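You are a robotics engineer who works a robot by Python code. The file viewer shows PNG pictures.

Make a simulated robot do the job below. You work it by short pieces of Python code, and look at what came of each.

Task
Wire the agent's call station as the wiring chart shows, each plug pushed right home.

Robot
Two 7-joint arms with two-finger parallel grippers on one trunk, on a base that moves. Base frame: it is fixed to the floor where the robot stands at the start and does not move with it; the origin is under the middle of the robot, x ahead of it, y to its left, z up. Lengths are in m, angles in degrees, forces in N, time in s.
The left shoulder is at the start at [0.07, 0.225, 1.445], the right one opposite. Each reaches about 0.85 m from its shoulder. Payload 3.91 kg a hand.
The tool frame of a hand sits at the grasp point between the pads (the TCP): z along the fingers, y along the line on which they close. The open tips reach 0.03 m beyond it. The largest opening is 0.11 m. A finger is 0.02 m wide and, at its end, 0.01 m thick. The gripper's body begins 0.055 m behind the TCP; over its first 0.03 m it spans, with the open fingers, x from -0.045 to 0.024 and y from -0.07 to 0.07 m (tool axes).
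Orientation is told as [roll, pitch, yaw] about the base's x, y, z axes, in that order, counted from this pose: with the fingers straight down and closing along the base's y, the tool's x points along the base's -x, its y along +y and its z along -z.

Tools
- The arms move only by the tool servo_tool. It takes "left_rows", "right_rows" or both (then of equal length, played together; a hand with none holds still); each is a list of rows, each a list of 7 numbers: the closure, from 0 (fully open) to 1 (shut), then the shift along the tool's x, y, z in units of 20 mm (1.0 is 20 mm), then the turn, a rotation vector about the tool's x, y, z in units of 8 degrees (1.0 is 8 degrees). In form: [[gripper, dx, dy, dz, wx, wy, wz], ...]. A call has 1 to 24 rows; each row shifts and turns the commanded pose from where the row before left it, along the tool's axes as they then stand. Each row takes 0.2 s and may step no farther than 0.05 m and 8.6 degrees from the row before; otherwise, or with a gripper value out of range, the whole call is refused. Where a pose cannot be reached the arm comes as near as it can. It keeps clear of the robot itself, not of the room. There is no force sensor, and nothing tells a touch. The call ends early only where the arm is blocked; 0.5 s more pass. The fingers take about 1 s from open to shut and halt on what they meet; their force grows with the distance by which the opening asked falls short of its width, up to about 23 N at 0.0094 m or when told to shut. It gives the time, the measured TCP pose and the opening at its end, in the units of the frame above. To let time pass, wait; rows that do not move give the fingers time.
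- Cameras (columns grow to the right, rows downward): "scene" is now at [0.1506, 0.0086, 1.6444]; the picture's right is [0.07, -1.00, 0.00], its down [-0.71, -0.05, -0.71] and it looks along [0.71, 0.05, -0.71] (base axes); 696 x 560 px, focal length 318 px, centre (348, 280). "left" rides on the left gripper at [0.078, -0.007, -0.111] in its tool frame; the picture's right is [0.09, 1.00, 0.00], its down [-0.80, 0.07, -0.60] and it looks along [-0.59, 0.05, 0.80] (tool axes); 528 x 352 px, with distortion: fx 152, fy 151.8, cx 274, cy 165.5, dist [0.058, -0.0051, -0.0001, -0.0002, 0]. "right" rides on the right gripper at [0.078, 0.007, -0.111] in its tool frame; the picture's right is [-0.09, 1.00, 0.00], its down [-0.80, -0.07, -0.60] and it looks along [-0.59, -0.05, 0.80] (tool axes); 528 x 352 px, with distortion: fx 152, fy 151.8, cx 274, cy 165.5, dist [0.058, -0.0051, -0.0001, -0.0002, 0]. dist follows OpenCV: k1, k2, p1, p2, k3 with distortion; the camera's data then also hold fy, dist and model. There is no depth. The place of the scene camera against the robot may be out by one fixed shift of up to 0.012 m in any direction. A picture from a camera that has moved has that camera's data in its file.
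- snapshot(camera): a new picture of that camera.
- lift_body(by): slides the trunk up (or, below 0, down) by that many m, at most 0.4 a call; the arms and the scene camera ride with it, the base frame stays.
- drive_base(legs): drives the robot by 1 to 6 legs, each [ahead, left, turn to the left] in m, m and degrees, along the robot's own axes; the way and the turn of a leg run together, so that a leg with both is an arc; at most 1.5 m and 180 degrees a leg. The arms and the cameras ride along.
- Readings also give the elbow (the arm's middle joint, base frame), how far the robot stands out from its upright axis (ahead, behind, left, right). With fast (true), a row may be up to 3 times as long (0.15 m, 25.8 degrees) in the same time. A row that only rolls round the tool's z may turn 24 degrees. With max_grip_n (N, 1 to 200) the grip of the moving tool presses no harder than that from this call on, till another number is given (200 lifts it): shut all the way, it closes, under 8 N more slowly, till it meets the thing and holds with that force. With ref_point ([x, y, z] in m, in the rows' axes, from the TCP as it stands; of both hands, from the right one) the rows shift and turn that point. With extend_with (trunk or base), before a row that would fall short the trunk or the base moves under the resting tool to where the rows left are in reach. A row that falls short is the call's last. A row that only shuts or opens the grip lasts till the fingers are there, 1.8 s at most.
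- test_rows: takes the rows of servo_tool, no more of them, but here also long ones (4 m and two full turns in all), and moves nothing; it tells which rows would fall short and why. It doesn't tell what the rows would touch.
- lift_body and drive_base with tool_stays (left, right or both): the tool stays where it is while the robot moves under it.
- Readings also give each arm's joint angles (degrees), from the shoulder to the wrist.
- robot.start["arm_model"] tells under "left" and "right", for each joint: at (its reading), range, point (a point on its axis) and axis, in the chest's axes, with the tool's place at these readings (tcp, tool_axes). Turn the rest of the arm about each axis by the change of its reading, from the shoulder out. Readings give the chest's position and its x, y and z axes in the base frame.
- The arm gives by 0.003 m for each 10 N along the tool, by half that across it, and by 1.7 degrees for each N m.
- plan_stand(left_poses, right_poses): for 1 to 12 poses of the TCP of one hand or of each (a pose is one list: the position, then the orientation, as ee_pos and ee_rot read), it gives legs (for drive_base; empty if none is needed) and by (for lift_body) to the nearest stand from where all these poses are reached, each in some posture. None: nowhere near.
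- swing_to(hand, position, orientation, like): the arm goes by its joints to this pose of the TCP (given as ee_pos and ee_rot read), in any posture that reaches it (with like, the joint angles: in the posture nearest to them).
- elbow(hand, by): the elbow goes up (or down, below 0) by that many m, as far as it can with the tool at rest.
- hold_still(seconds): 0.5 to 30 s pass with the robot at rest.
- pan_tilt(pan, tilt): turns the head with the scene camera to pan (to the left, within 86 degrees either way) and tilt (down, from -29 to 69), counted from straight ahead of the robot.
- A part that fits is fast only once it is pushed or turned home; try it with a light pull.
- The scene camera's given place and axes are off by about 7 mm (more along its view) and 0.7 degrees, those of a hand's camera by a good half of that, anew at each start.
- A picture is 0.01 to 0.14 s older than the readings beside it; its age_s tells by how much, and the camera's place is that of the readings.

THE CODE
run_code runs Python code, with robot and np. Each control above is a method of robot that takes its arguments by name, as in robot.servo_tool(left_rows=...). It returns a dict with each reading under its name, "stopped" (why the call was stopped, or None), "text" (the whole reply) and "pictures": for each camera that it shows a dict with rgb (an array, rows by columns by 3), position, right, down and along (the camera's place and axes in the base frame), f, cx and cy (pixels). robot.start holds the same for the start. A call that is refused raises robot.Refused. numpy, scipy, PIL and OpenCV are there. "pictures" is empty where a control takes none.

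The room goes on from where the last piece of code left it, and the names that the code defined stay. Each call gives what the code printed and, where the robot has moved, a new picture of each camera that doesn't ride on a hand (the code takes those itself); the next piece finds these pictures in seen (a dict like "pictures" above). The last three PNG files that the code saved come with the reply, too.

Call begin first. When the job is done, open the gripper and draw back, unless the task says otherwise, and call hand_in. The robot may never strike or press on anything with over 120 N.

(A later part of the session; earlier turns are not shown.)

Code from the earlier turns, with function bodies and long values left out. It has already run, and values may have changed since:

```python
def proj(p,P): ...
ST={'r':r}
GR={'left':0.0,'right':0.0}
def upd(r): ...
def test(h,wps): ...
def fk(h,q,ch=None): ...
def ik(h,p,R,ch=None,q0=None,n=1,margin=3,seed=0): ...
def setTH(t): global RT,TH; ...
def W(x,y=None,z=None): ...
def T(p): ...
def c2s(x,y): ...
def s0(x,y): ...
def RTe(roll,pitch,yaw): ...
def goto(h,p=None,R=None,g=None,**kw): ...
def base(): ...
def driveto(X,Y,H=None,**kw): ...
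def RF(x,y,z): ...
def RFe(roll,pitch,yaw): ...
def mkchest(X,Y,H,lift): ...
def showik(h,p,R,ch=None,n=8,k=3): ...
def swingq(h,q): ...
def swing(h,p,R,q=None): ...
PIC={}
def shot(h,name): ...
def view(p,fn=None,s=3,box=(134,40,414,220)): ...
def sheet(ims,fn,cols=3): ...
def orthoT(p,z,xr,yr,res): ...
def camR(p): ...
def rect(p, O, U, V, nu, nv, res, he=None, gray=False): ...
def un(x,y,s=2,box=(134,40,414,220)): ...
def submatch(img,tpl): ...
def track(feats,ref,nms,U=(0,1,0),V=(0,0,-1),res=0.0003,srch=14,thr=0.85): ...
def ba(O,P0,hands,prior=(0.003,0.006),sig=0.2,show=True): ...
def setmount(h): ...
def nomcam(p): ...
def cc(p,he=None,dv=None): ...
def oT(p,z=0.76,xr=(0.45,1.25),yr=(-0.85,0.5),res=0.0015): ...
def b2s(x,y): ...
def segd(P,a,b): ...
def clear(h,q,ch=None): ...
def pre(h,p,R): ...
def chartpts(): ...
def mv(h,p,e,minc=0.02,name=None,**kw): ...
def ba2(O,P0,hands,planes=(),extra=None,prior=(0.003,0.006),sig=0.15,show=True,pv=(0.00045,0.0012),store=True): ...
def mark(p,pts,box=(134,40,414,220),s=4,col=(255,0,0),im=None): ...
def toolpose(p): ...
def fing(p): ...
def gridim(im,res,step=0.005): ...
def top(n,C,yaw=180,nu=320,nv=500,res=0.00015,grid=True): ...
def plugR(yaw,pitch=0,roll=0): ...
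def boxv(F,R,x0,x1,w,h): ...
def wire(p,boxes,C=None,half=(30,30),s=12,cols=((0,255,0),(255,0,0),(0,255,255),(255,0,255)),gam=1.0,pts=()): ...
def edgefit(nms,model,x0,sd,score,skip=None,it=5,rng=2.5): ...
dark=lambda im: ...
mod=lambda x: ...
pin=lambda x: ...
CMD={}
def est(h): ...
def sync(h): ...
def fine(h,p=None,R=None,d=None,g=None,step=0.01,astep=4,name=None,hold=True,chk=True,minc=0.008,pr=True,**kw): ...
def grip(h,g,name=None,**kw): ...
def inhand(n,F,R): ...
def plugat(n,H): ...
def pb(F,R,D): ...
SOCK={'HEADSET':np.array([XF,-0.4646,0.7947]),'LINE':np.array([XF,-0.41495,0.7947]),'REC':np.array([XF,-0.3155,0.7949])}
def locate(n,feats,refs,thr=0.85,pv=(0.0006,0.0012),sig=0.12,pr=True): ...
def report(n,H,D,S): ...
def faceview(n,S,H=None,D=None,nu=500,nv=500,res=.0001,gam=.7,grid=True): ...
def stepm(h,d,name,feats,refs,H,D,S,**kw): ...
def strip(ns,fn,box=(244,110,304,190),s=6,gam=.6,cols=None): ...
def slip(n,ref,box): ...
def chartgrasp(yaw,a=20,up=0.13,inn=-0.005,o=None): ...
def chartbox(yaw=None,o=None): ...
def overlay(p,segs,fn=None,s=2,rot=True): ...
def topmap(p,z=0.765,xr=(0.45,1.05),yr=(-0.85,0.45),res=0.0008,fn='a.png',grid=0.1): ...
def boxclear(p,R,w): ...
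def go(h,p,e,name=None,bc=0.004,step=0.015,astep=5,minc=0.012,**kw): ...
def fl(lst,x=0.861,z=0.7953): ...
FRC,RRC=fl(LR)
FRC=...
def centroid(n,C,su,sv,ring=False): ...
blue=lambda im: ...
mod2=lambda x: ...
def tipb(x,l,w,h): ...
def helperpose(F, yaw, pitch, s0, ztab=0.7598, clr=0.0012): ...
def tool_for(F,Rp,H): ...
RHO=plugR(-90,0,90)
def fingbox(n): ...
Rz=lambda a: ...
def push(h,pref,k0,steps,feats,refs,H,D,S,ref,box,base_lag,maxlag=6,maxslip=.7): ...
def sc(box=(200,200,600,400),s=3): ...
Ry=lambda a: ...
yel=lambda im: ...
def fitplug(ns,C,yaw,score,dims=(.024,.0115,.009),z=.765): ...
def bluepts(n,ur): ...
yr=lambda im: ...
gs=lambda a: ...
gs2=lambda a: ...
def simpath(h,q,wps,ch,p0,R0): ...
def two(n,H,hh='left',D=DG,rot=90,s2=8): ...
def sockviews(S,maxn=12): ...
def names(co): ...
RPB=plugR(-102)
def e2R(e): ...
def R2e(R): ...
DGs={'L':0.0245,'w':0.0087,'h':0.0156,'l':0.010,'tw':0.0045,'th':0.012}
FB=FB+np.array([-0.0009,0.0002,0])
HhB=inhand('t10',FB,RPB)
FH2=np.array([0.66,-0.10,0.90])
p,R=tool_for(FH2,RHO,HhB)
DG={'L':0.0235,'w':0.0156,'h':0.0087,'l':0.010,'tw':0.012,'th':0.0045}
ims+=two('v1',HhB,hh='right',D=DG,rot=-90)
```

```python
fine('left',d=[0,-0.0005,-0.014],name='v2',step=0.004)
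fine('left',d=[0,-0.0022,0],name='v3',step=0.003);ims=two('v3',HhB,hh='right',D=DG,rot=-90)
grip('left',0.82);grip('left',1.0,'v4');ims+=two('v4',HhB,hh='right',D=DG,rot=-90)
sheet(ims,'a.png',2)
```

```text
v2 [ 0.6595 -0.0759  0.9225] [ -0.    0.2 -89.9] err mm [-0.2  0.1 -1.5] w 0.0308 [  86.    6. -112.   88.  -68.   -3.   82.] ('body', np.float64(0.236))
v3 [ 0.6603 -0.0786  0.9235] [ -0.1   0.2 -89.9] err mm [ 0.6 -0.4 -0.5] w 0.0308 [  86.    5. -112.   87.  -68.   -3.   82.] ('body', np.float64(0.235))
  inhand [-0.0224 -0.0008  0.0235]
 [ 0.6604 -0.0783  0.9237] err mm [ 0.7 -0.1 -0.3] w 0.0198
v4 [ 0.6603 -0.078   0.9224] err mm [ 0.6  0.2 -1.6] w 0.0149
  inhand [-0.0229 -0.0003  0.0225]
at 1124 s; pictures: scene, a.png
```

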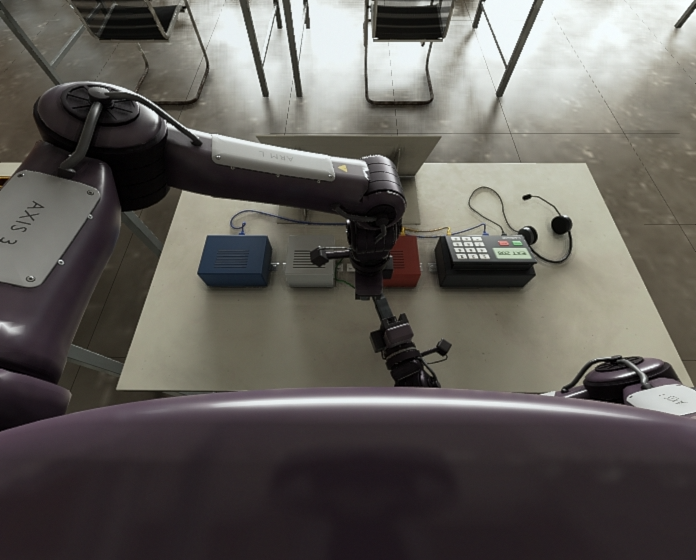

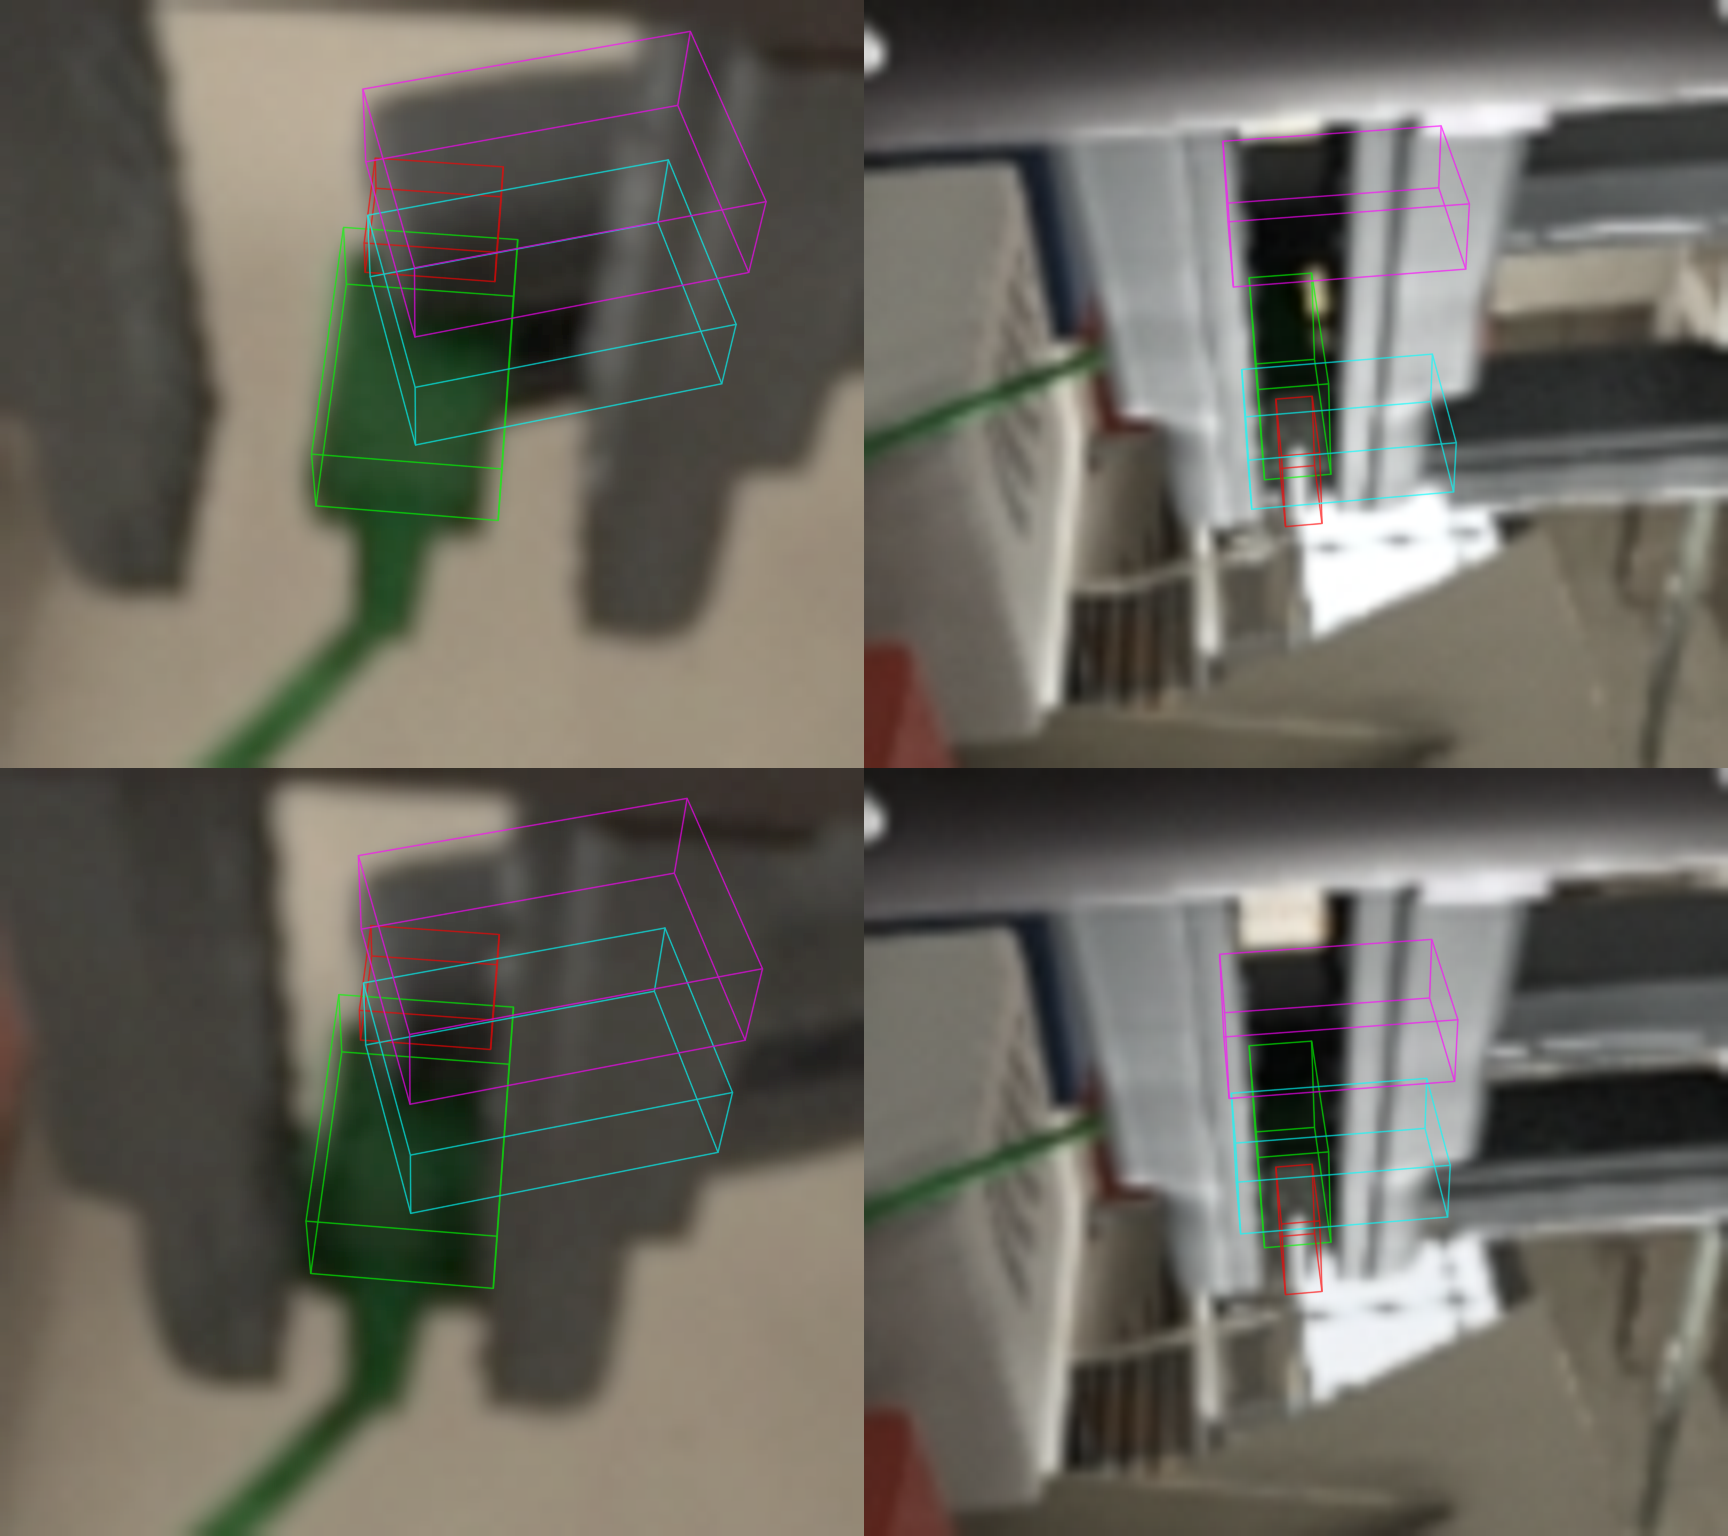

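```python
grip('right',0.80)
Rr=CMD['right'][1]
fine('right',d=-0.03*Rr[:,2]+np.array([0,-0.008,0]),name='v5r',step=0.008)
grip('right',0.45,'v6r');shot('left','v6')
HG2=(np.array([-0.0208,0.0007,0.0232]),np.diag([-1.,1,-1]))
DG={'L':0.024,'w':0.0156,'h':0.0087,'l':0.010,'tw':0.012,'th':0.0045}
F,R=plugat('v6',HG2)
sheet([wire(PIC['v6'],pb(F,R,DG),half=(32,32),s=13,gam=0.7),wire(PIC['v6r'],pb(F,R,DG)+fingbox('v6'),half=(32,32),s=13,gam=0.7)],'a.png',2)
```

```text
[ 0.6358 -0.1092  0.9011] err mm [ 0.8 -1.6  0.7] w 0.022
v5r [ 0.6073 -0.1253  0.9004] [-89.6  -0.4 108.1] err mm [ 0.9 -0.4 -0.1] w 0.022 [  17.   34. -106.   92.   82.   -3.  -54.] ('fing', np.float64(0.334))
v6r [ 0.607  -0.1252  0.9003] err mm [ 0.5 -0.3 -0.2] w 0.0607
at 1130 s; pictures: scene, a.png
```

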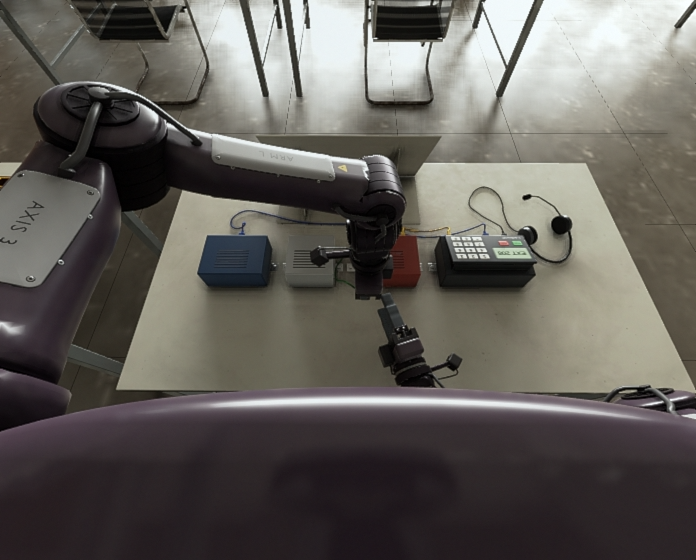

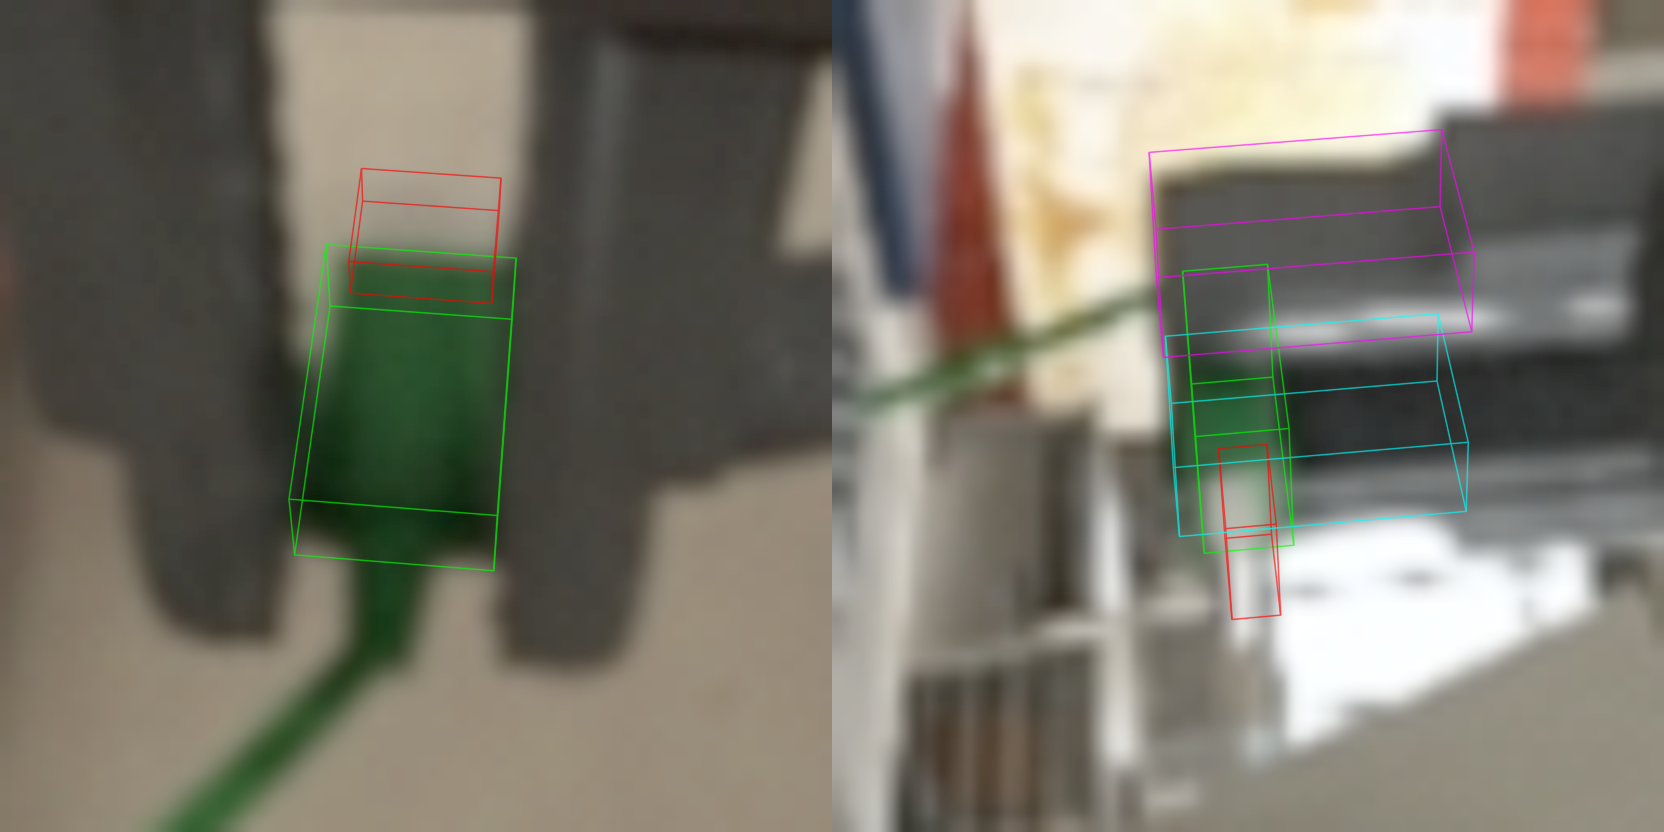

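```python
HG2=(np.array([-0.0222,0.0007,0.0240]),np.diag([-1.,1,-1]))
grip('right',0.3)
go('right',(0.58,-0.27,0.945),CMD['right'][1],name='_a',step=0.02)
go('left',(0.68,-0.05,0.925),(0,0,-140),name='_a',step=0.015,astep=6)
driveto(0.252,-0.183,-25,tool_stays='left');sync('right');sync('left');print(CMD['left'][0],R2e(CMD['left'][1]),ST['r']['left_joint angles'],CMD['right'][0])
upd(robot.pan_tilt(pan=35,tilt=60))
go('left',(0.74,-0.03,0.94),(0,10,180),name='v7',step=0.015,astep=6)
view(PIC['v7'],'b.png',s=2.5,box=(0,0,528,352))
sheet([wire(PIC[n],pb(*plugat(n,HG2),DG),half=(25,28),s=12,gam=0.7) for n in ['v6','v7']],'a.png',2)
```

```text
[ 0.6063 -0.1246  0.9006] err mm [-0.1  0.4  0.1] w 0.077
_a [ 0.5787 -0.2707  0.9455] [-89.5  -0.5 108.2] err mm [-1.3 -0.7  0.5] w 0.077 [ -2.  62. -85. 109.  74.  12. -48.] ('fing', np.float64(0.378))
_a [ 0.6802 -0.0504  0.9249] [  -0.    -0.1 -140. ] err mm [ 0.2 -0.4 -0.1] w 0.0149 [  94.    6. -122.   89.  -58.    5.   33.] ('cam', np.float64(0.229))
base [  0.2514  -0.1843 -25.1   ]
[ 0.6808 -0.0508  0.9236] [  -0.1409    0.1258 -140.2177] [106.7, 67.1, -141.5, 122.7, -55.6, -13.0, 23.6] [ 0.4683 -0.5219  0.9459]
v7 [ 0.7382 -0.0316  0.9409] [ -0.1  10.  179.9] err mm [-1.8 -1.6  0.9] w 0.0149 [ 100.   77. -127.  121.  -61.  -21.  -26.] ('cam', np.float64(0.179))
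at 1148 s; pictures: scene, b.png, a.png
```

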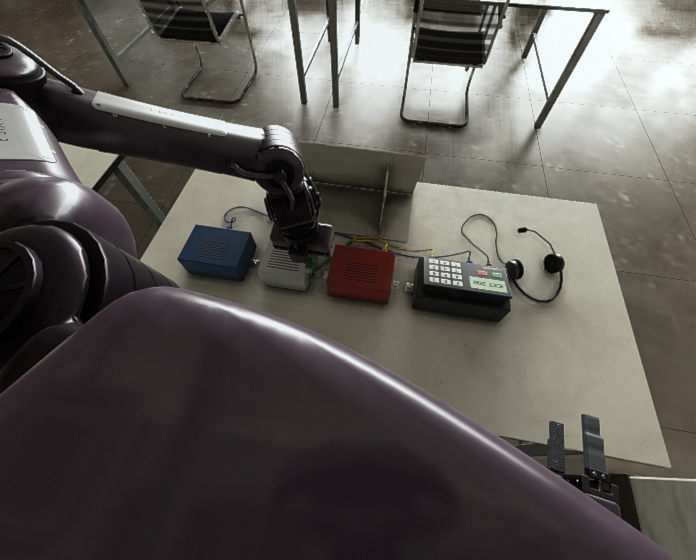

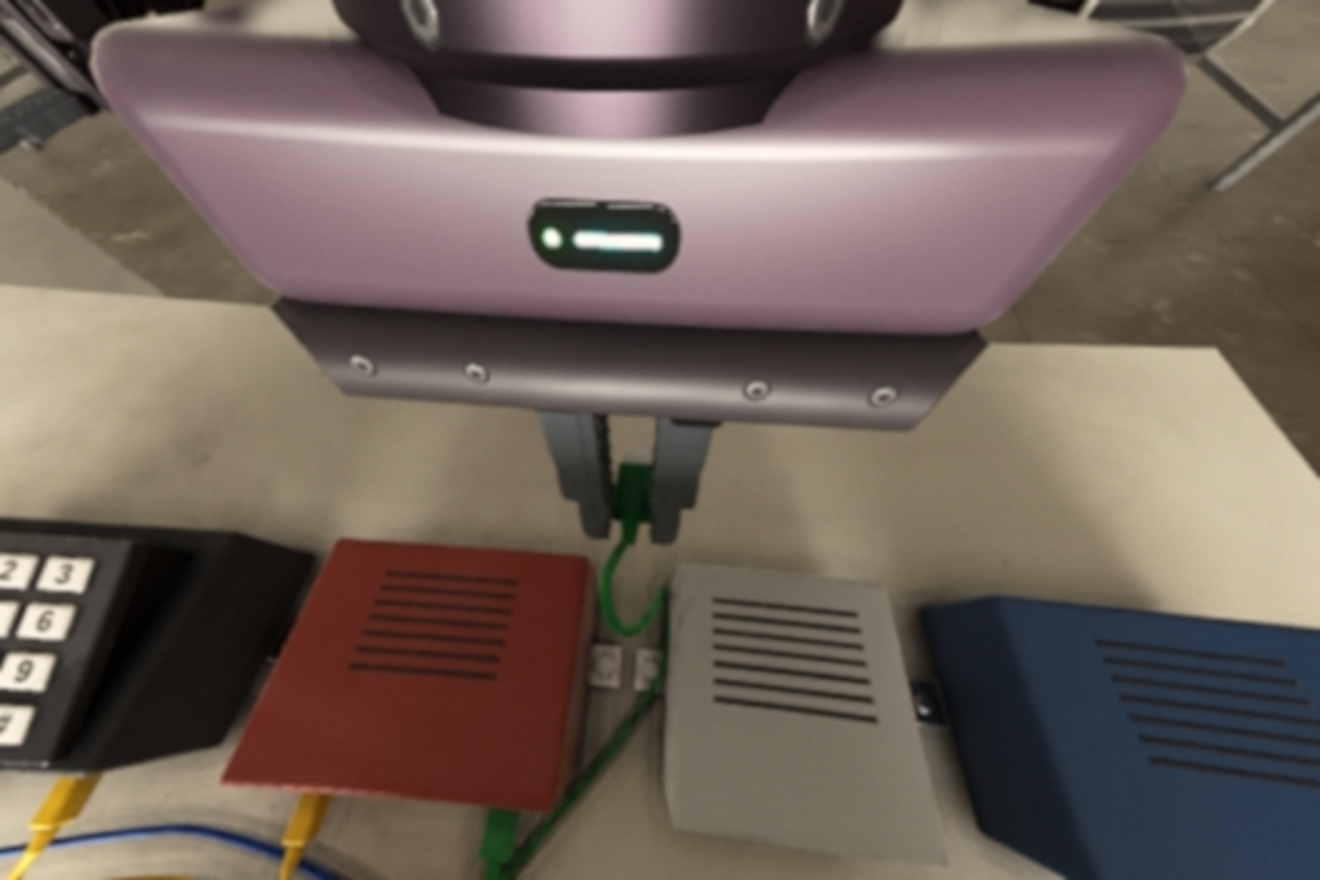

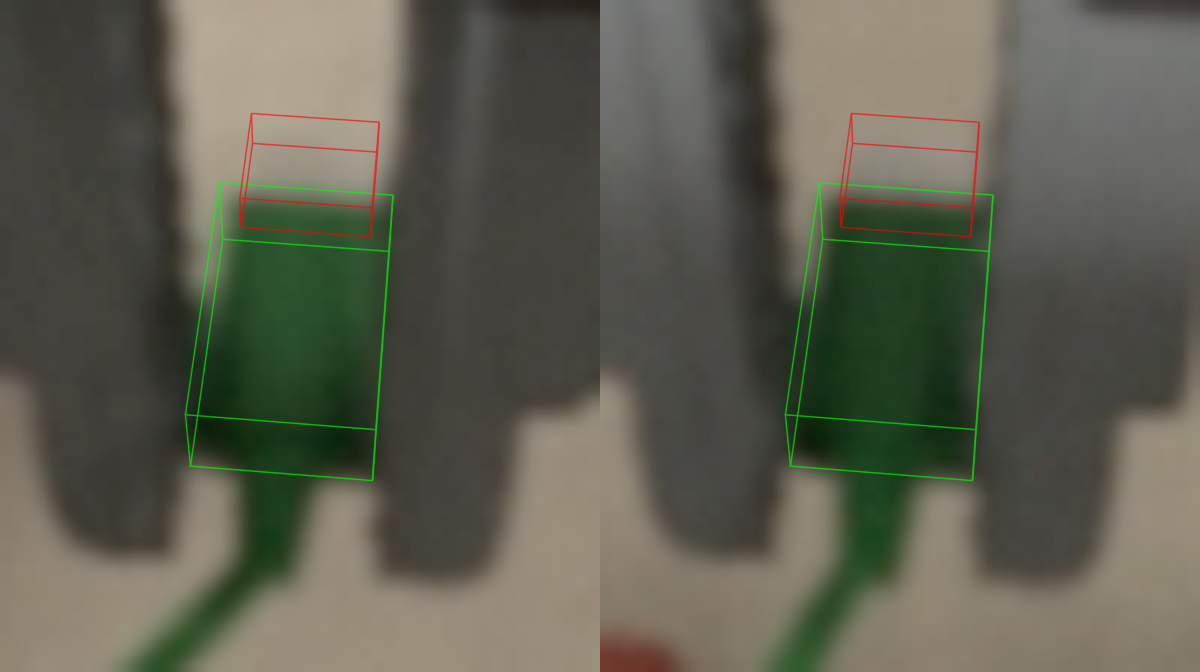

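```python
go('left',(0.86,-0.04,0.905),(0,15,180),name='v8',step=0.012,astep=6)
go('left',(0.888,-0.035,0.865),(0,12,180),name='v9',step=0.008,astep=6)
sheet([view(PIC[n],s=1.8,box=(0,0,528,352)) for n in ['v8','v9']],'b.png',2)
```

```text
v8 [ 0.8599 -0.0413  0.9054] [  0.1  15.2 179.9] err mm [-0.1 -1.3  0.4] w 0.0149 [  90.   63. -122.   95.  -49.  -15.  -35.] ('cam', np.float64(0.066))
v9 [ 0.8892 -0.0352  0.8653] [  0.2  12.1 180. ] err mm [ 1.2 -0.2  0.3] w 0.0149 [  84.   56. -122.   81.  -45.   -8.  -39.] ('cam', np.float64(0.032))
at 1153 s; pictures: scene, b.png
```

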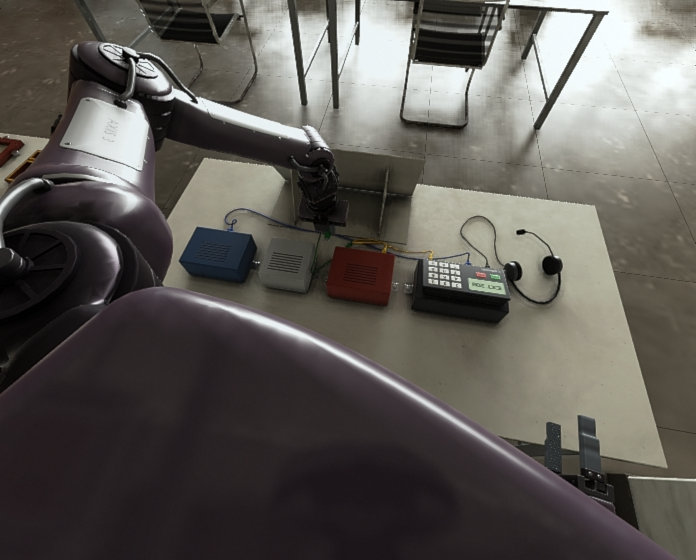

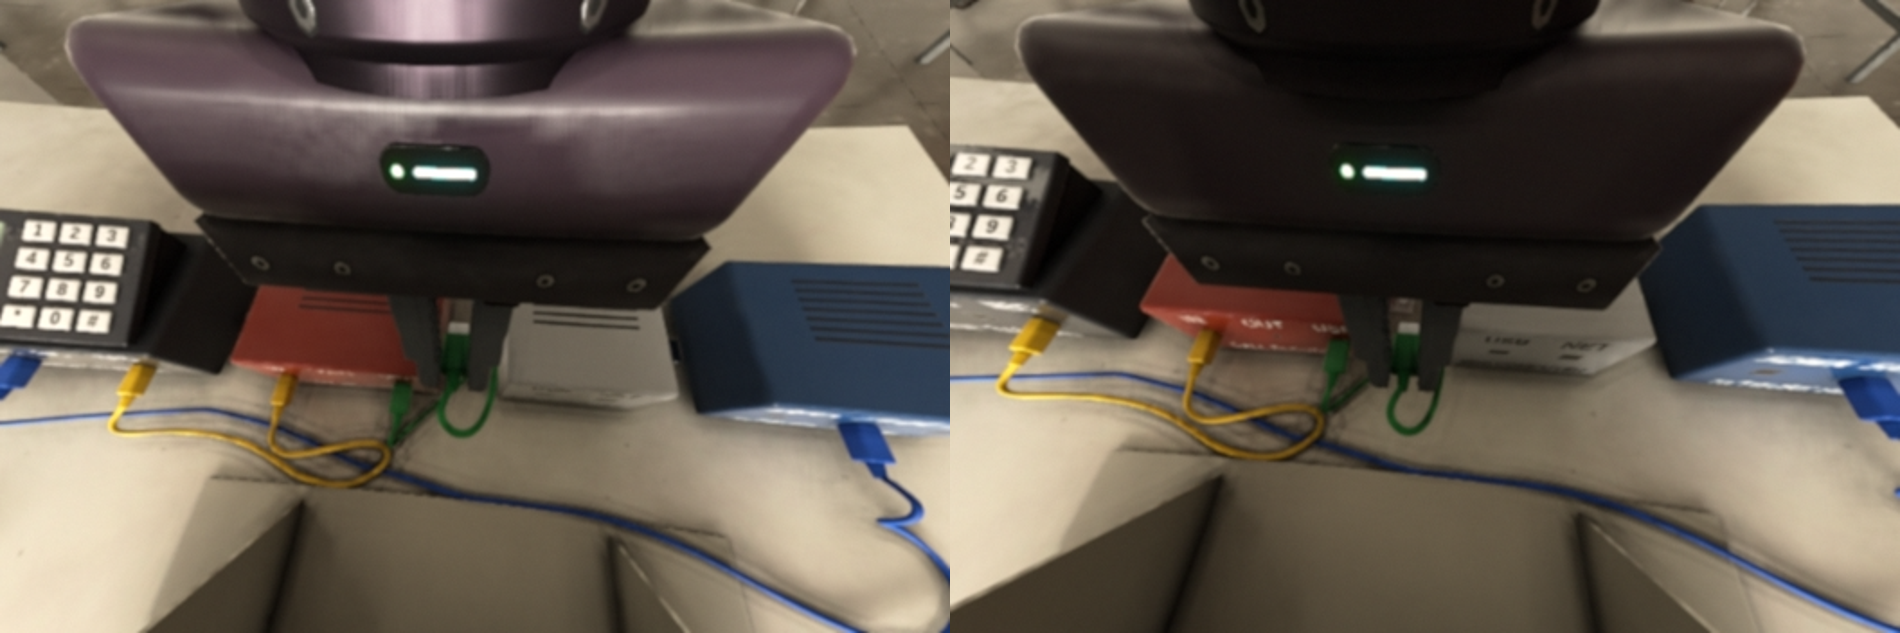

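```python
S=np.array(SOCK['CUSB'])
fine('left',(0.897,-0.03,0.842),(0,8,180),name='v10',step=0.008)
fine('left',(0.899,0.029,0.834),(0,6,180),name='v11',step=0.008)
fine('left',(0.900,0.0293,0.8195),(0,0,180),name='v12',step=0.005)
O=locate('v12',FRC,RRC);report('v12',HG2,DG,S)
sheet([wire(PIC['v12'],pb(*plugat('v12',HG2),DG),half=(110,50),s=8,gam=0.7,pts=[S]+[f[0] for f in FRC])],'a.png',1)
sheet([view(PIC[n],s=1.8,box=(0,0,528,352)) for n in ['v11','v12']],'b.png',2)
```

```text
v10 [ 0.897  -0.0316  0.8428] [ -0.1   8.  180. ] err mm [-0.  -1.6  0.8] w 0.0149 [  80.   52. -122.   72.  -45.   -1.  -40.] ('cam', np.float64(0.031))
v11 [0.8991 0.0274 0.836 ] [  0.2   5.8 179.9] err mm [ 0.1 -1.6  2. ] w 0.0149 [  79.   56. -123.   68.  -44.    5.  -47.] ('cam', np.float64(0.029))
v12 [0.8998 0.0283 0.82  ] [  0.1  -0.  180. ] err mm [-0.2 -1.   0.5] w 0.0149 [  76.   50. -123.   58.  -47.   13.  -49.] ('cam', np.float64(0.028))
v12 feats [3, 4, 5, 6, 15] rms 0.23 dv [ 0.5 -0.  -0.4  0.5 -1.3 -1.4]
v12 tip-sock mm [ 7.02 -2.05  0.84] front-sock [17.02 -2.05  0.84] axis [-1.  0. -0.]
at 1160 s; pictures: scene, a.png, b.png
```

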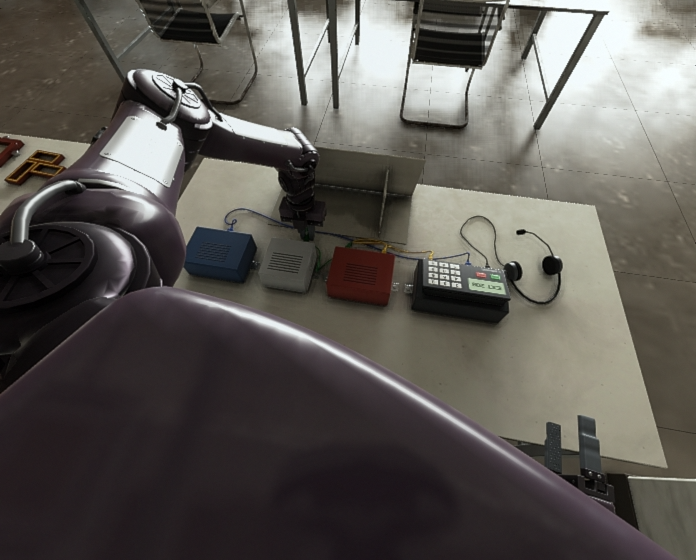

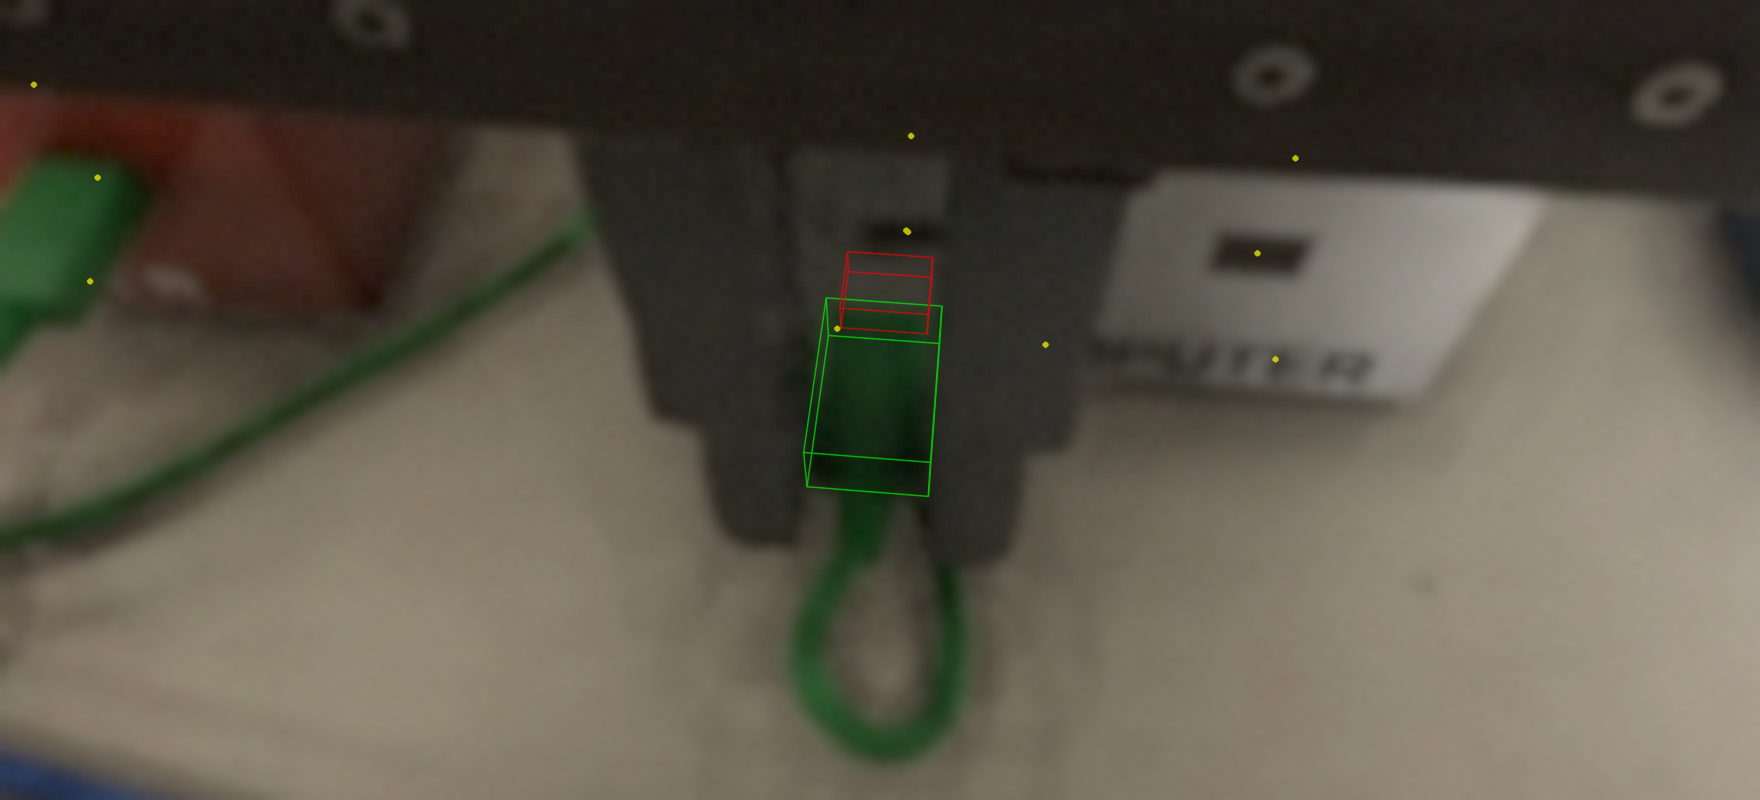

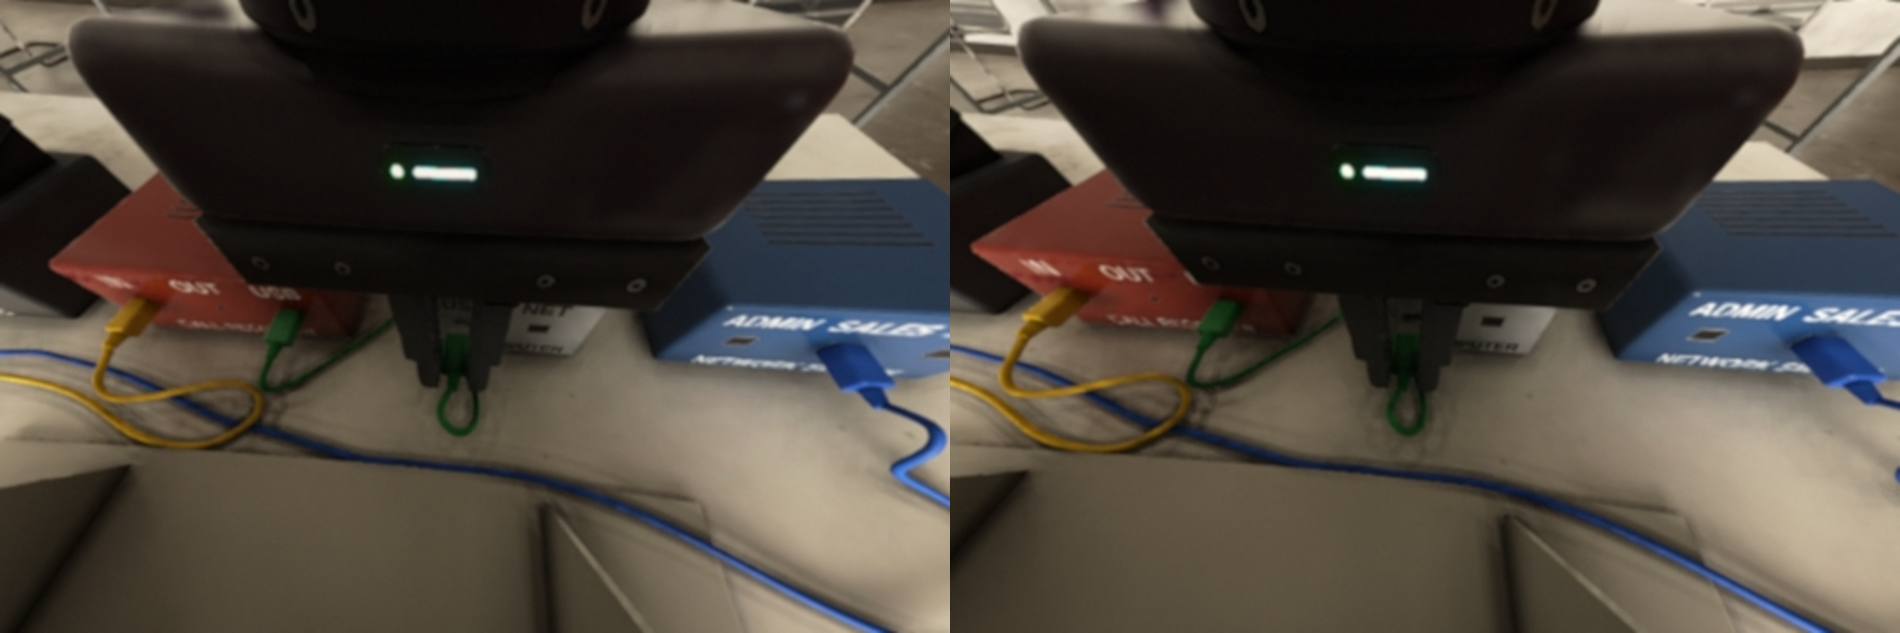

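```python
FC0,RC0=fl([(0.0792,0.0005,0.022,0.016,'g5'),(0.0792,0.0005,0.022,0.016,'g7'),(0.0883,-0.0254,0.034,0.012,'g5'),(0.0883,-0.0254,0.034,0.012,'g7'),(0.0265,0.0004,0.014,0.012,'g7'),(-0.1411,-0.0005,0.012,0.012,'g4'),(-0.1411,0.020,0.035,0.015,'g2'),(-0.178,-0.0258,0.034,0.013,'g2')])
for o in track(FC0,RC0,['v12'],thr=0.3,srch=12): print(o[0],o[2]-proj(cc(PIC['v12']),W(FC0[o[0]][0])),round(o[3],2))
locate('v12',FC0,RC0,thr=0.8);e=report('v12',HG2,DG,S)*1000
FC1,RC1=fl([(0.0792,0.0005,0.022,0.016,'v12'),(0.0883,-0.0254,0.034,0.012,'v12'),(-0.1411,-0.0005,0.012,0.012,'v12'),(-0.1411,0.020,0.035,0.015,'v12'),(-0.178,-0.0258,0.034,0.013,'v12'),(-0.1923,0.0197,0.02,0.015,'v12')])
e=stepm('left',[4.0-e[0],-e[1],-e[2]],'v13',FC1,RC1,HG2,DG,S)
e=stepm('left',[1.8-e[0],-e[1]*.7,-e[2]*.5],'v14',FC1,RC1,HG2,DG,S)
sheet([wire(PIC[n],pb(*plugat(n,HG2),DG),C=S+[0.012,0,0],half=(30,32),s=14,gam=0.5,pts=[S]) for n in ['v13','v14']],'a.png',2)
```

```text
0 [ 0.0341 -0.0808] 0.99
1 [0.1895 0.0365] 0.76
2 [-0.3733  0.5746] 0.93
4 [-0.0731 -0.3485] 0.96
5 [ 0.0056 -0.3059] 0.53
6 [-0.4163 -0.1127] 0.91
7 [-0.5049 -0.0906] 0.84
v12 feats [0, 2, 4, 6, 7] rms 0.22 dv [ 0.3 -0.  -0.4  0.4  0.7 -0.7]
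v12 tip-sock mm [ 7.01 -2.15  0.84] front-sock [17.01 -2.15  0.84] axis [-1. -0. -0.]
v13 [0.8967 0.0307 0.819 ] [  0.1   0.  180. ] err mm [-0.3 -0.8  0.3] w 0.0149 [  76.   50. -123.   59.  -47.   13.  -49.] ('cam', np.float64(0.03))
v13 feats [0, 1, 2, 3, 4, 5] rms 0.13 dv [ 0.3 -0.5 -1.6  0.   1.6 -0.8]
v13 tip-sock mm [4.98 0.16 0.58] front-sock [14.98  0.18  0.58] axis [-1.    -0.001 -0.   ]
    cmd-actual mm [-1.1  1.2 -1.3]
v14 [0.8946 0.0305 0.8202] [   0.1    0.  -180. ] err mm [ 0.7 -0.8  1.8] w 0.0149 [  76.   51. -123.   60.  -47.   13.  -48.] ('cam', np.float64(0.033))
v14 feats [0, 1, 2, 3, 4, 5] rms 0.1 dv [ 0.1 -0.7 -0.3  0.3  1.1 -0.1]
v14 tip-sock mm [2.31 0.21 0.53] front-sock [12.31  0.22  0.54] axis [-1.    -0.001 -0.001]
    cmd-actual mm [-1.6  1.1 -1.6]
at 1162 s; pictures: scene, a.png
```

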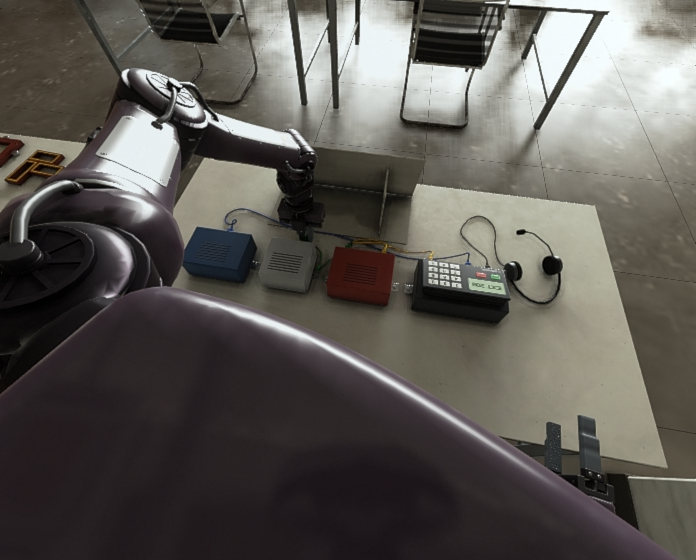

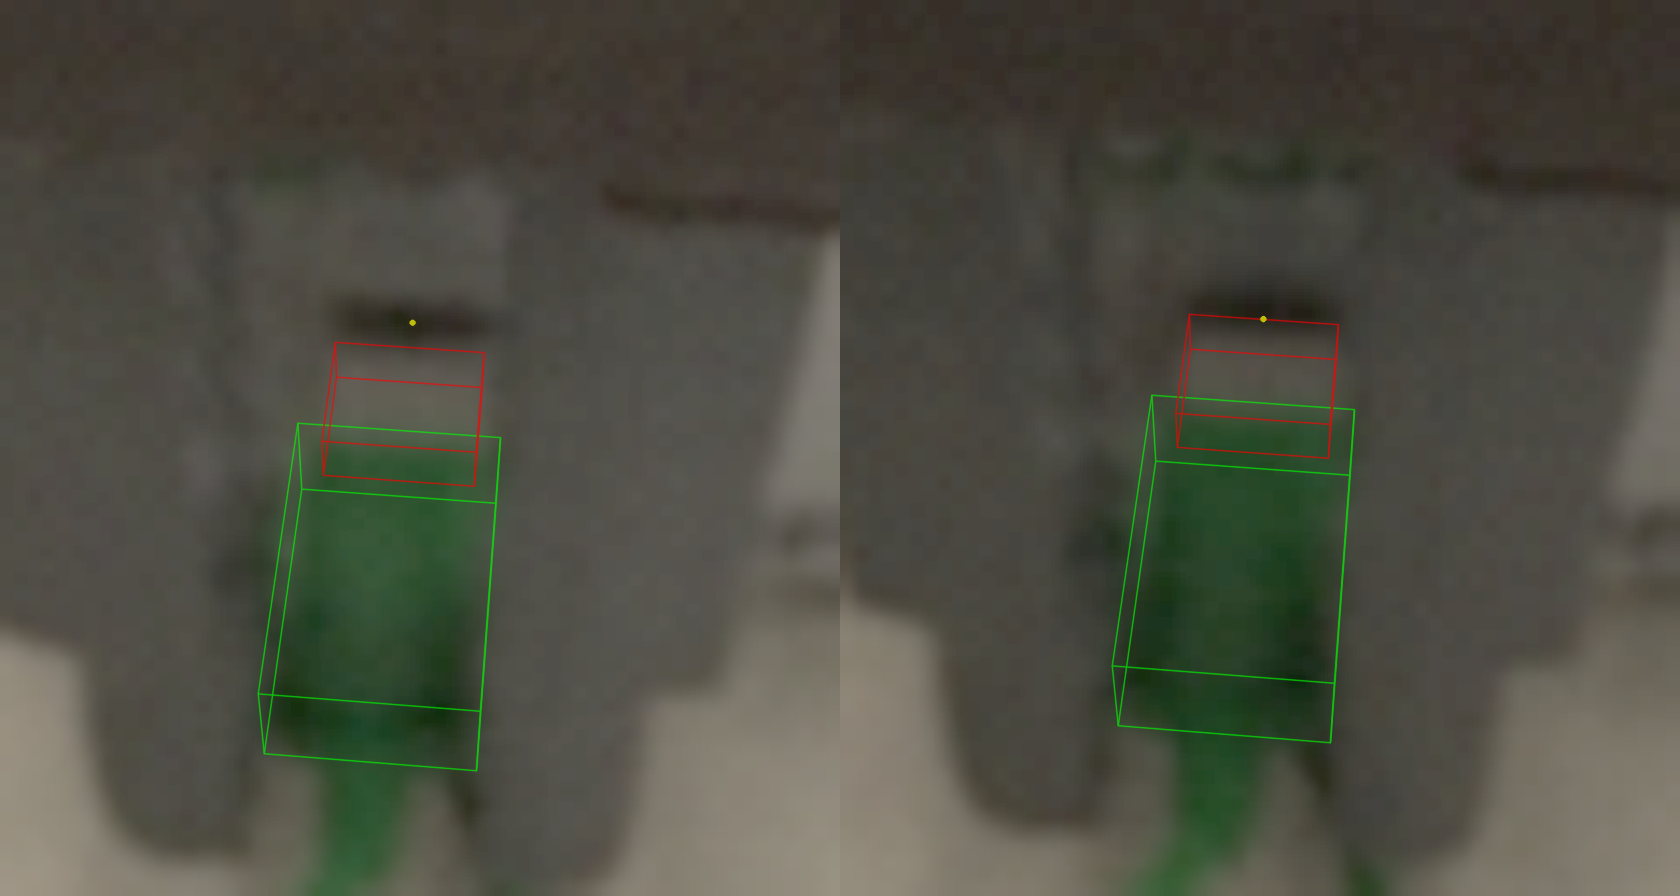

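```python
c=cc(PIC['v14']);F,R=plugat('v14',HG2)
uv=proj(c,W(F-0.028*R[:,0]));BOXL2=(int(uv[0])-6,int(uv[1])-7,int(uv[0])+6,int(uv[1])+7);print(BOXL2)
bl=-1.3
ns=push('left','v',15,[[-2,0,-0.2],[-2,0,0],[-2,0,0],[-2,0,0]],FC1,RC1,HG2,DG,S,'v14',BOXL2,bl,maxlag=3.0,maxslip=1)
sheet([wire(PIC[n],pb(*plugat(n,HG2),DG),C=S+[0.012,0,0],half=(19,32),s=10,gam=0.5,pts=[S]) for n in ns],'a.png',4)
```

```text
(269, 134, 281, 148)
v15 nf 6 front-sock [10.65 -0.43  0.23] axis [-0.001  0.   ] lag 0.6 slip [0.15000000596046448, -0.0, 0.98] w 0.0149
v16 nf 6 front-sock [8.11 0.15 0.16] axis [-0.002 -0.002] lag 0.1 slip [0.47999998927116394, -0.23999999463558197, 0.97] w 0.0149
v17 nf 6 front-sock [7.44 0.46 0.1 ] axis [-0.002 -0.006] lag 1.3 slip [0.4099999964237213, -0.4099999964237213, 0.97] w 0.0149
v18 nf 6 front-sock [6.81 0.45 0.11] axis [-0.003 -0.012] lag 2.5 slip [0.4000000059604645, -0.33000001311302185, 0.96] w 0.0149
at 1167 s; pictures: scene, a.png
```

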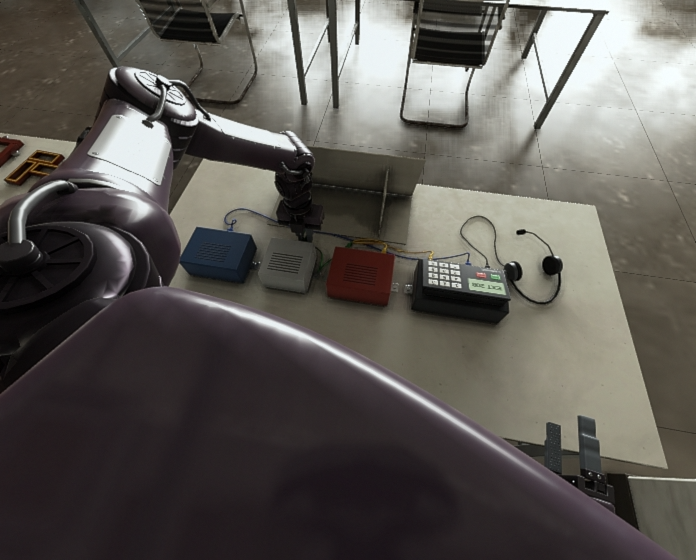

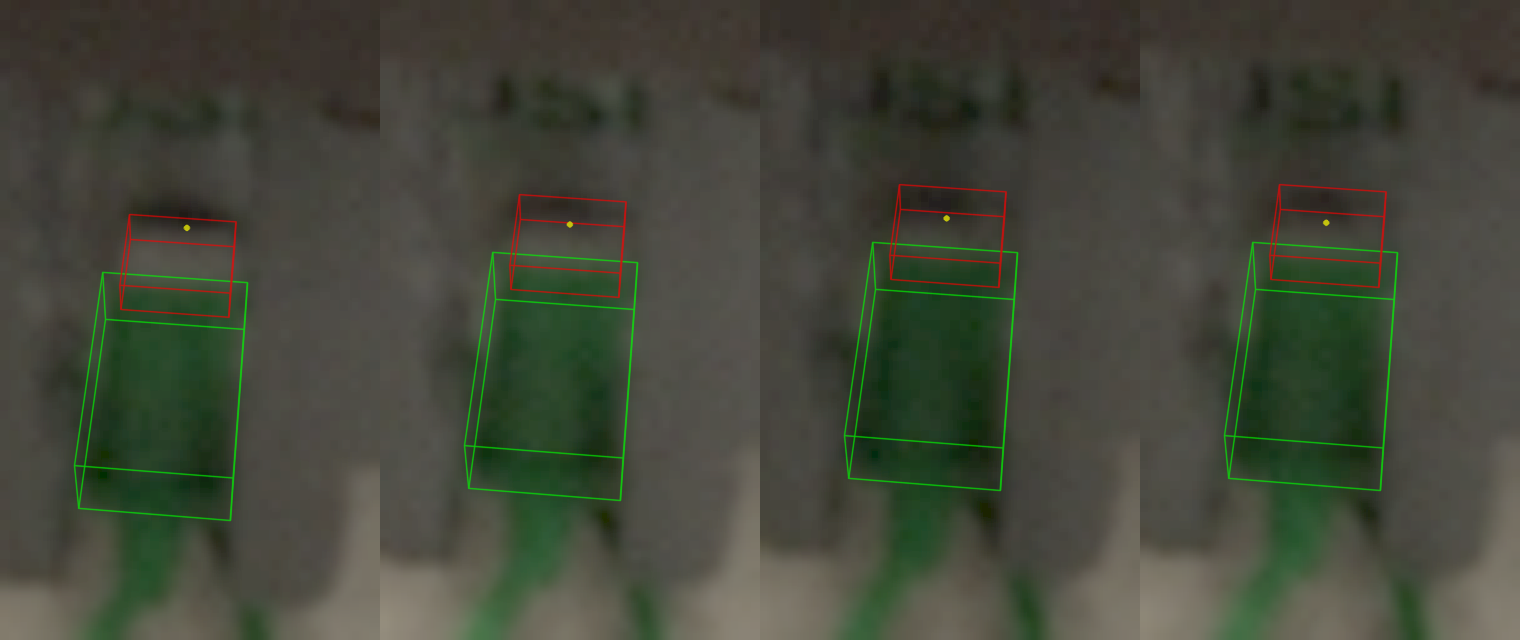

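```python
ns=push('left','v',19,[[-2,0,0],[-2,0,0],[-2,0,0],[-2,0,0]],FC1,RC1,HG2,DG,S,'v14',BOXL2,bl,maxlag=6.8,maxslip=1.2)
sheet([wire(PIC[n],pb(*plugat(n,HG2),DG),C=S+[0.012,0,0],half=(19,32),s=10,gam=0.5,pts=[S]) for n in ns],'a.png',4)
```

```text
v19 nf 6 front-sock [5.31 0.15 0.09] axis [-0.003 -0.015] lag 2.9 slip [0.28999999165534973, -0.12999999523162842, 0.98] w 0.0149
v20 nf 6 front-sock [4.65 0.06 0.13] axis [-0.002 -0.017] lag 4.2 slip [0.20000000298023224, 0.019999999552965164, 0.99] w 0.0149
v21 nf 6 front-sock [ 1.01 -0.02  0.16] axis [-0.003 -0.015] lag 2.6 slip [0.009999999776482582, 0.20000000298023224, 0.98] w 0.0149
v22 nf 6 front-sock [0.36 0.18 0.18] axis [-0.003 -0.017] lag 3.9 slip [0.029999999329447746, 0.2800000011920929, 0.97] w 0.0149
at 1171 s; pictures: scene, a.png
```

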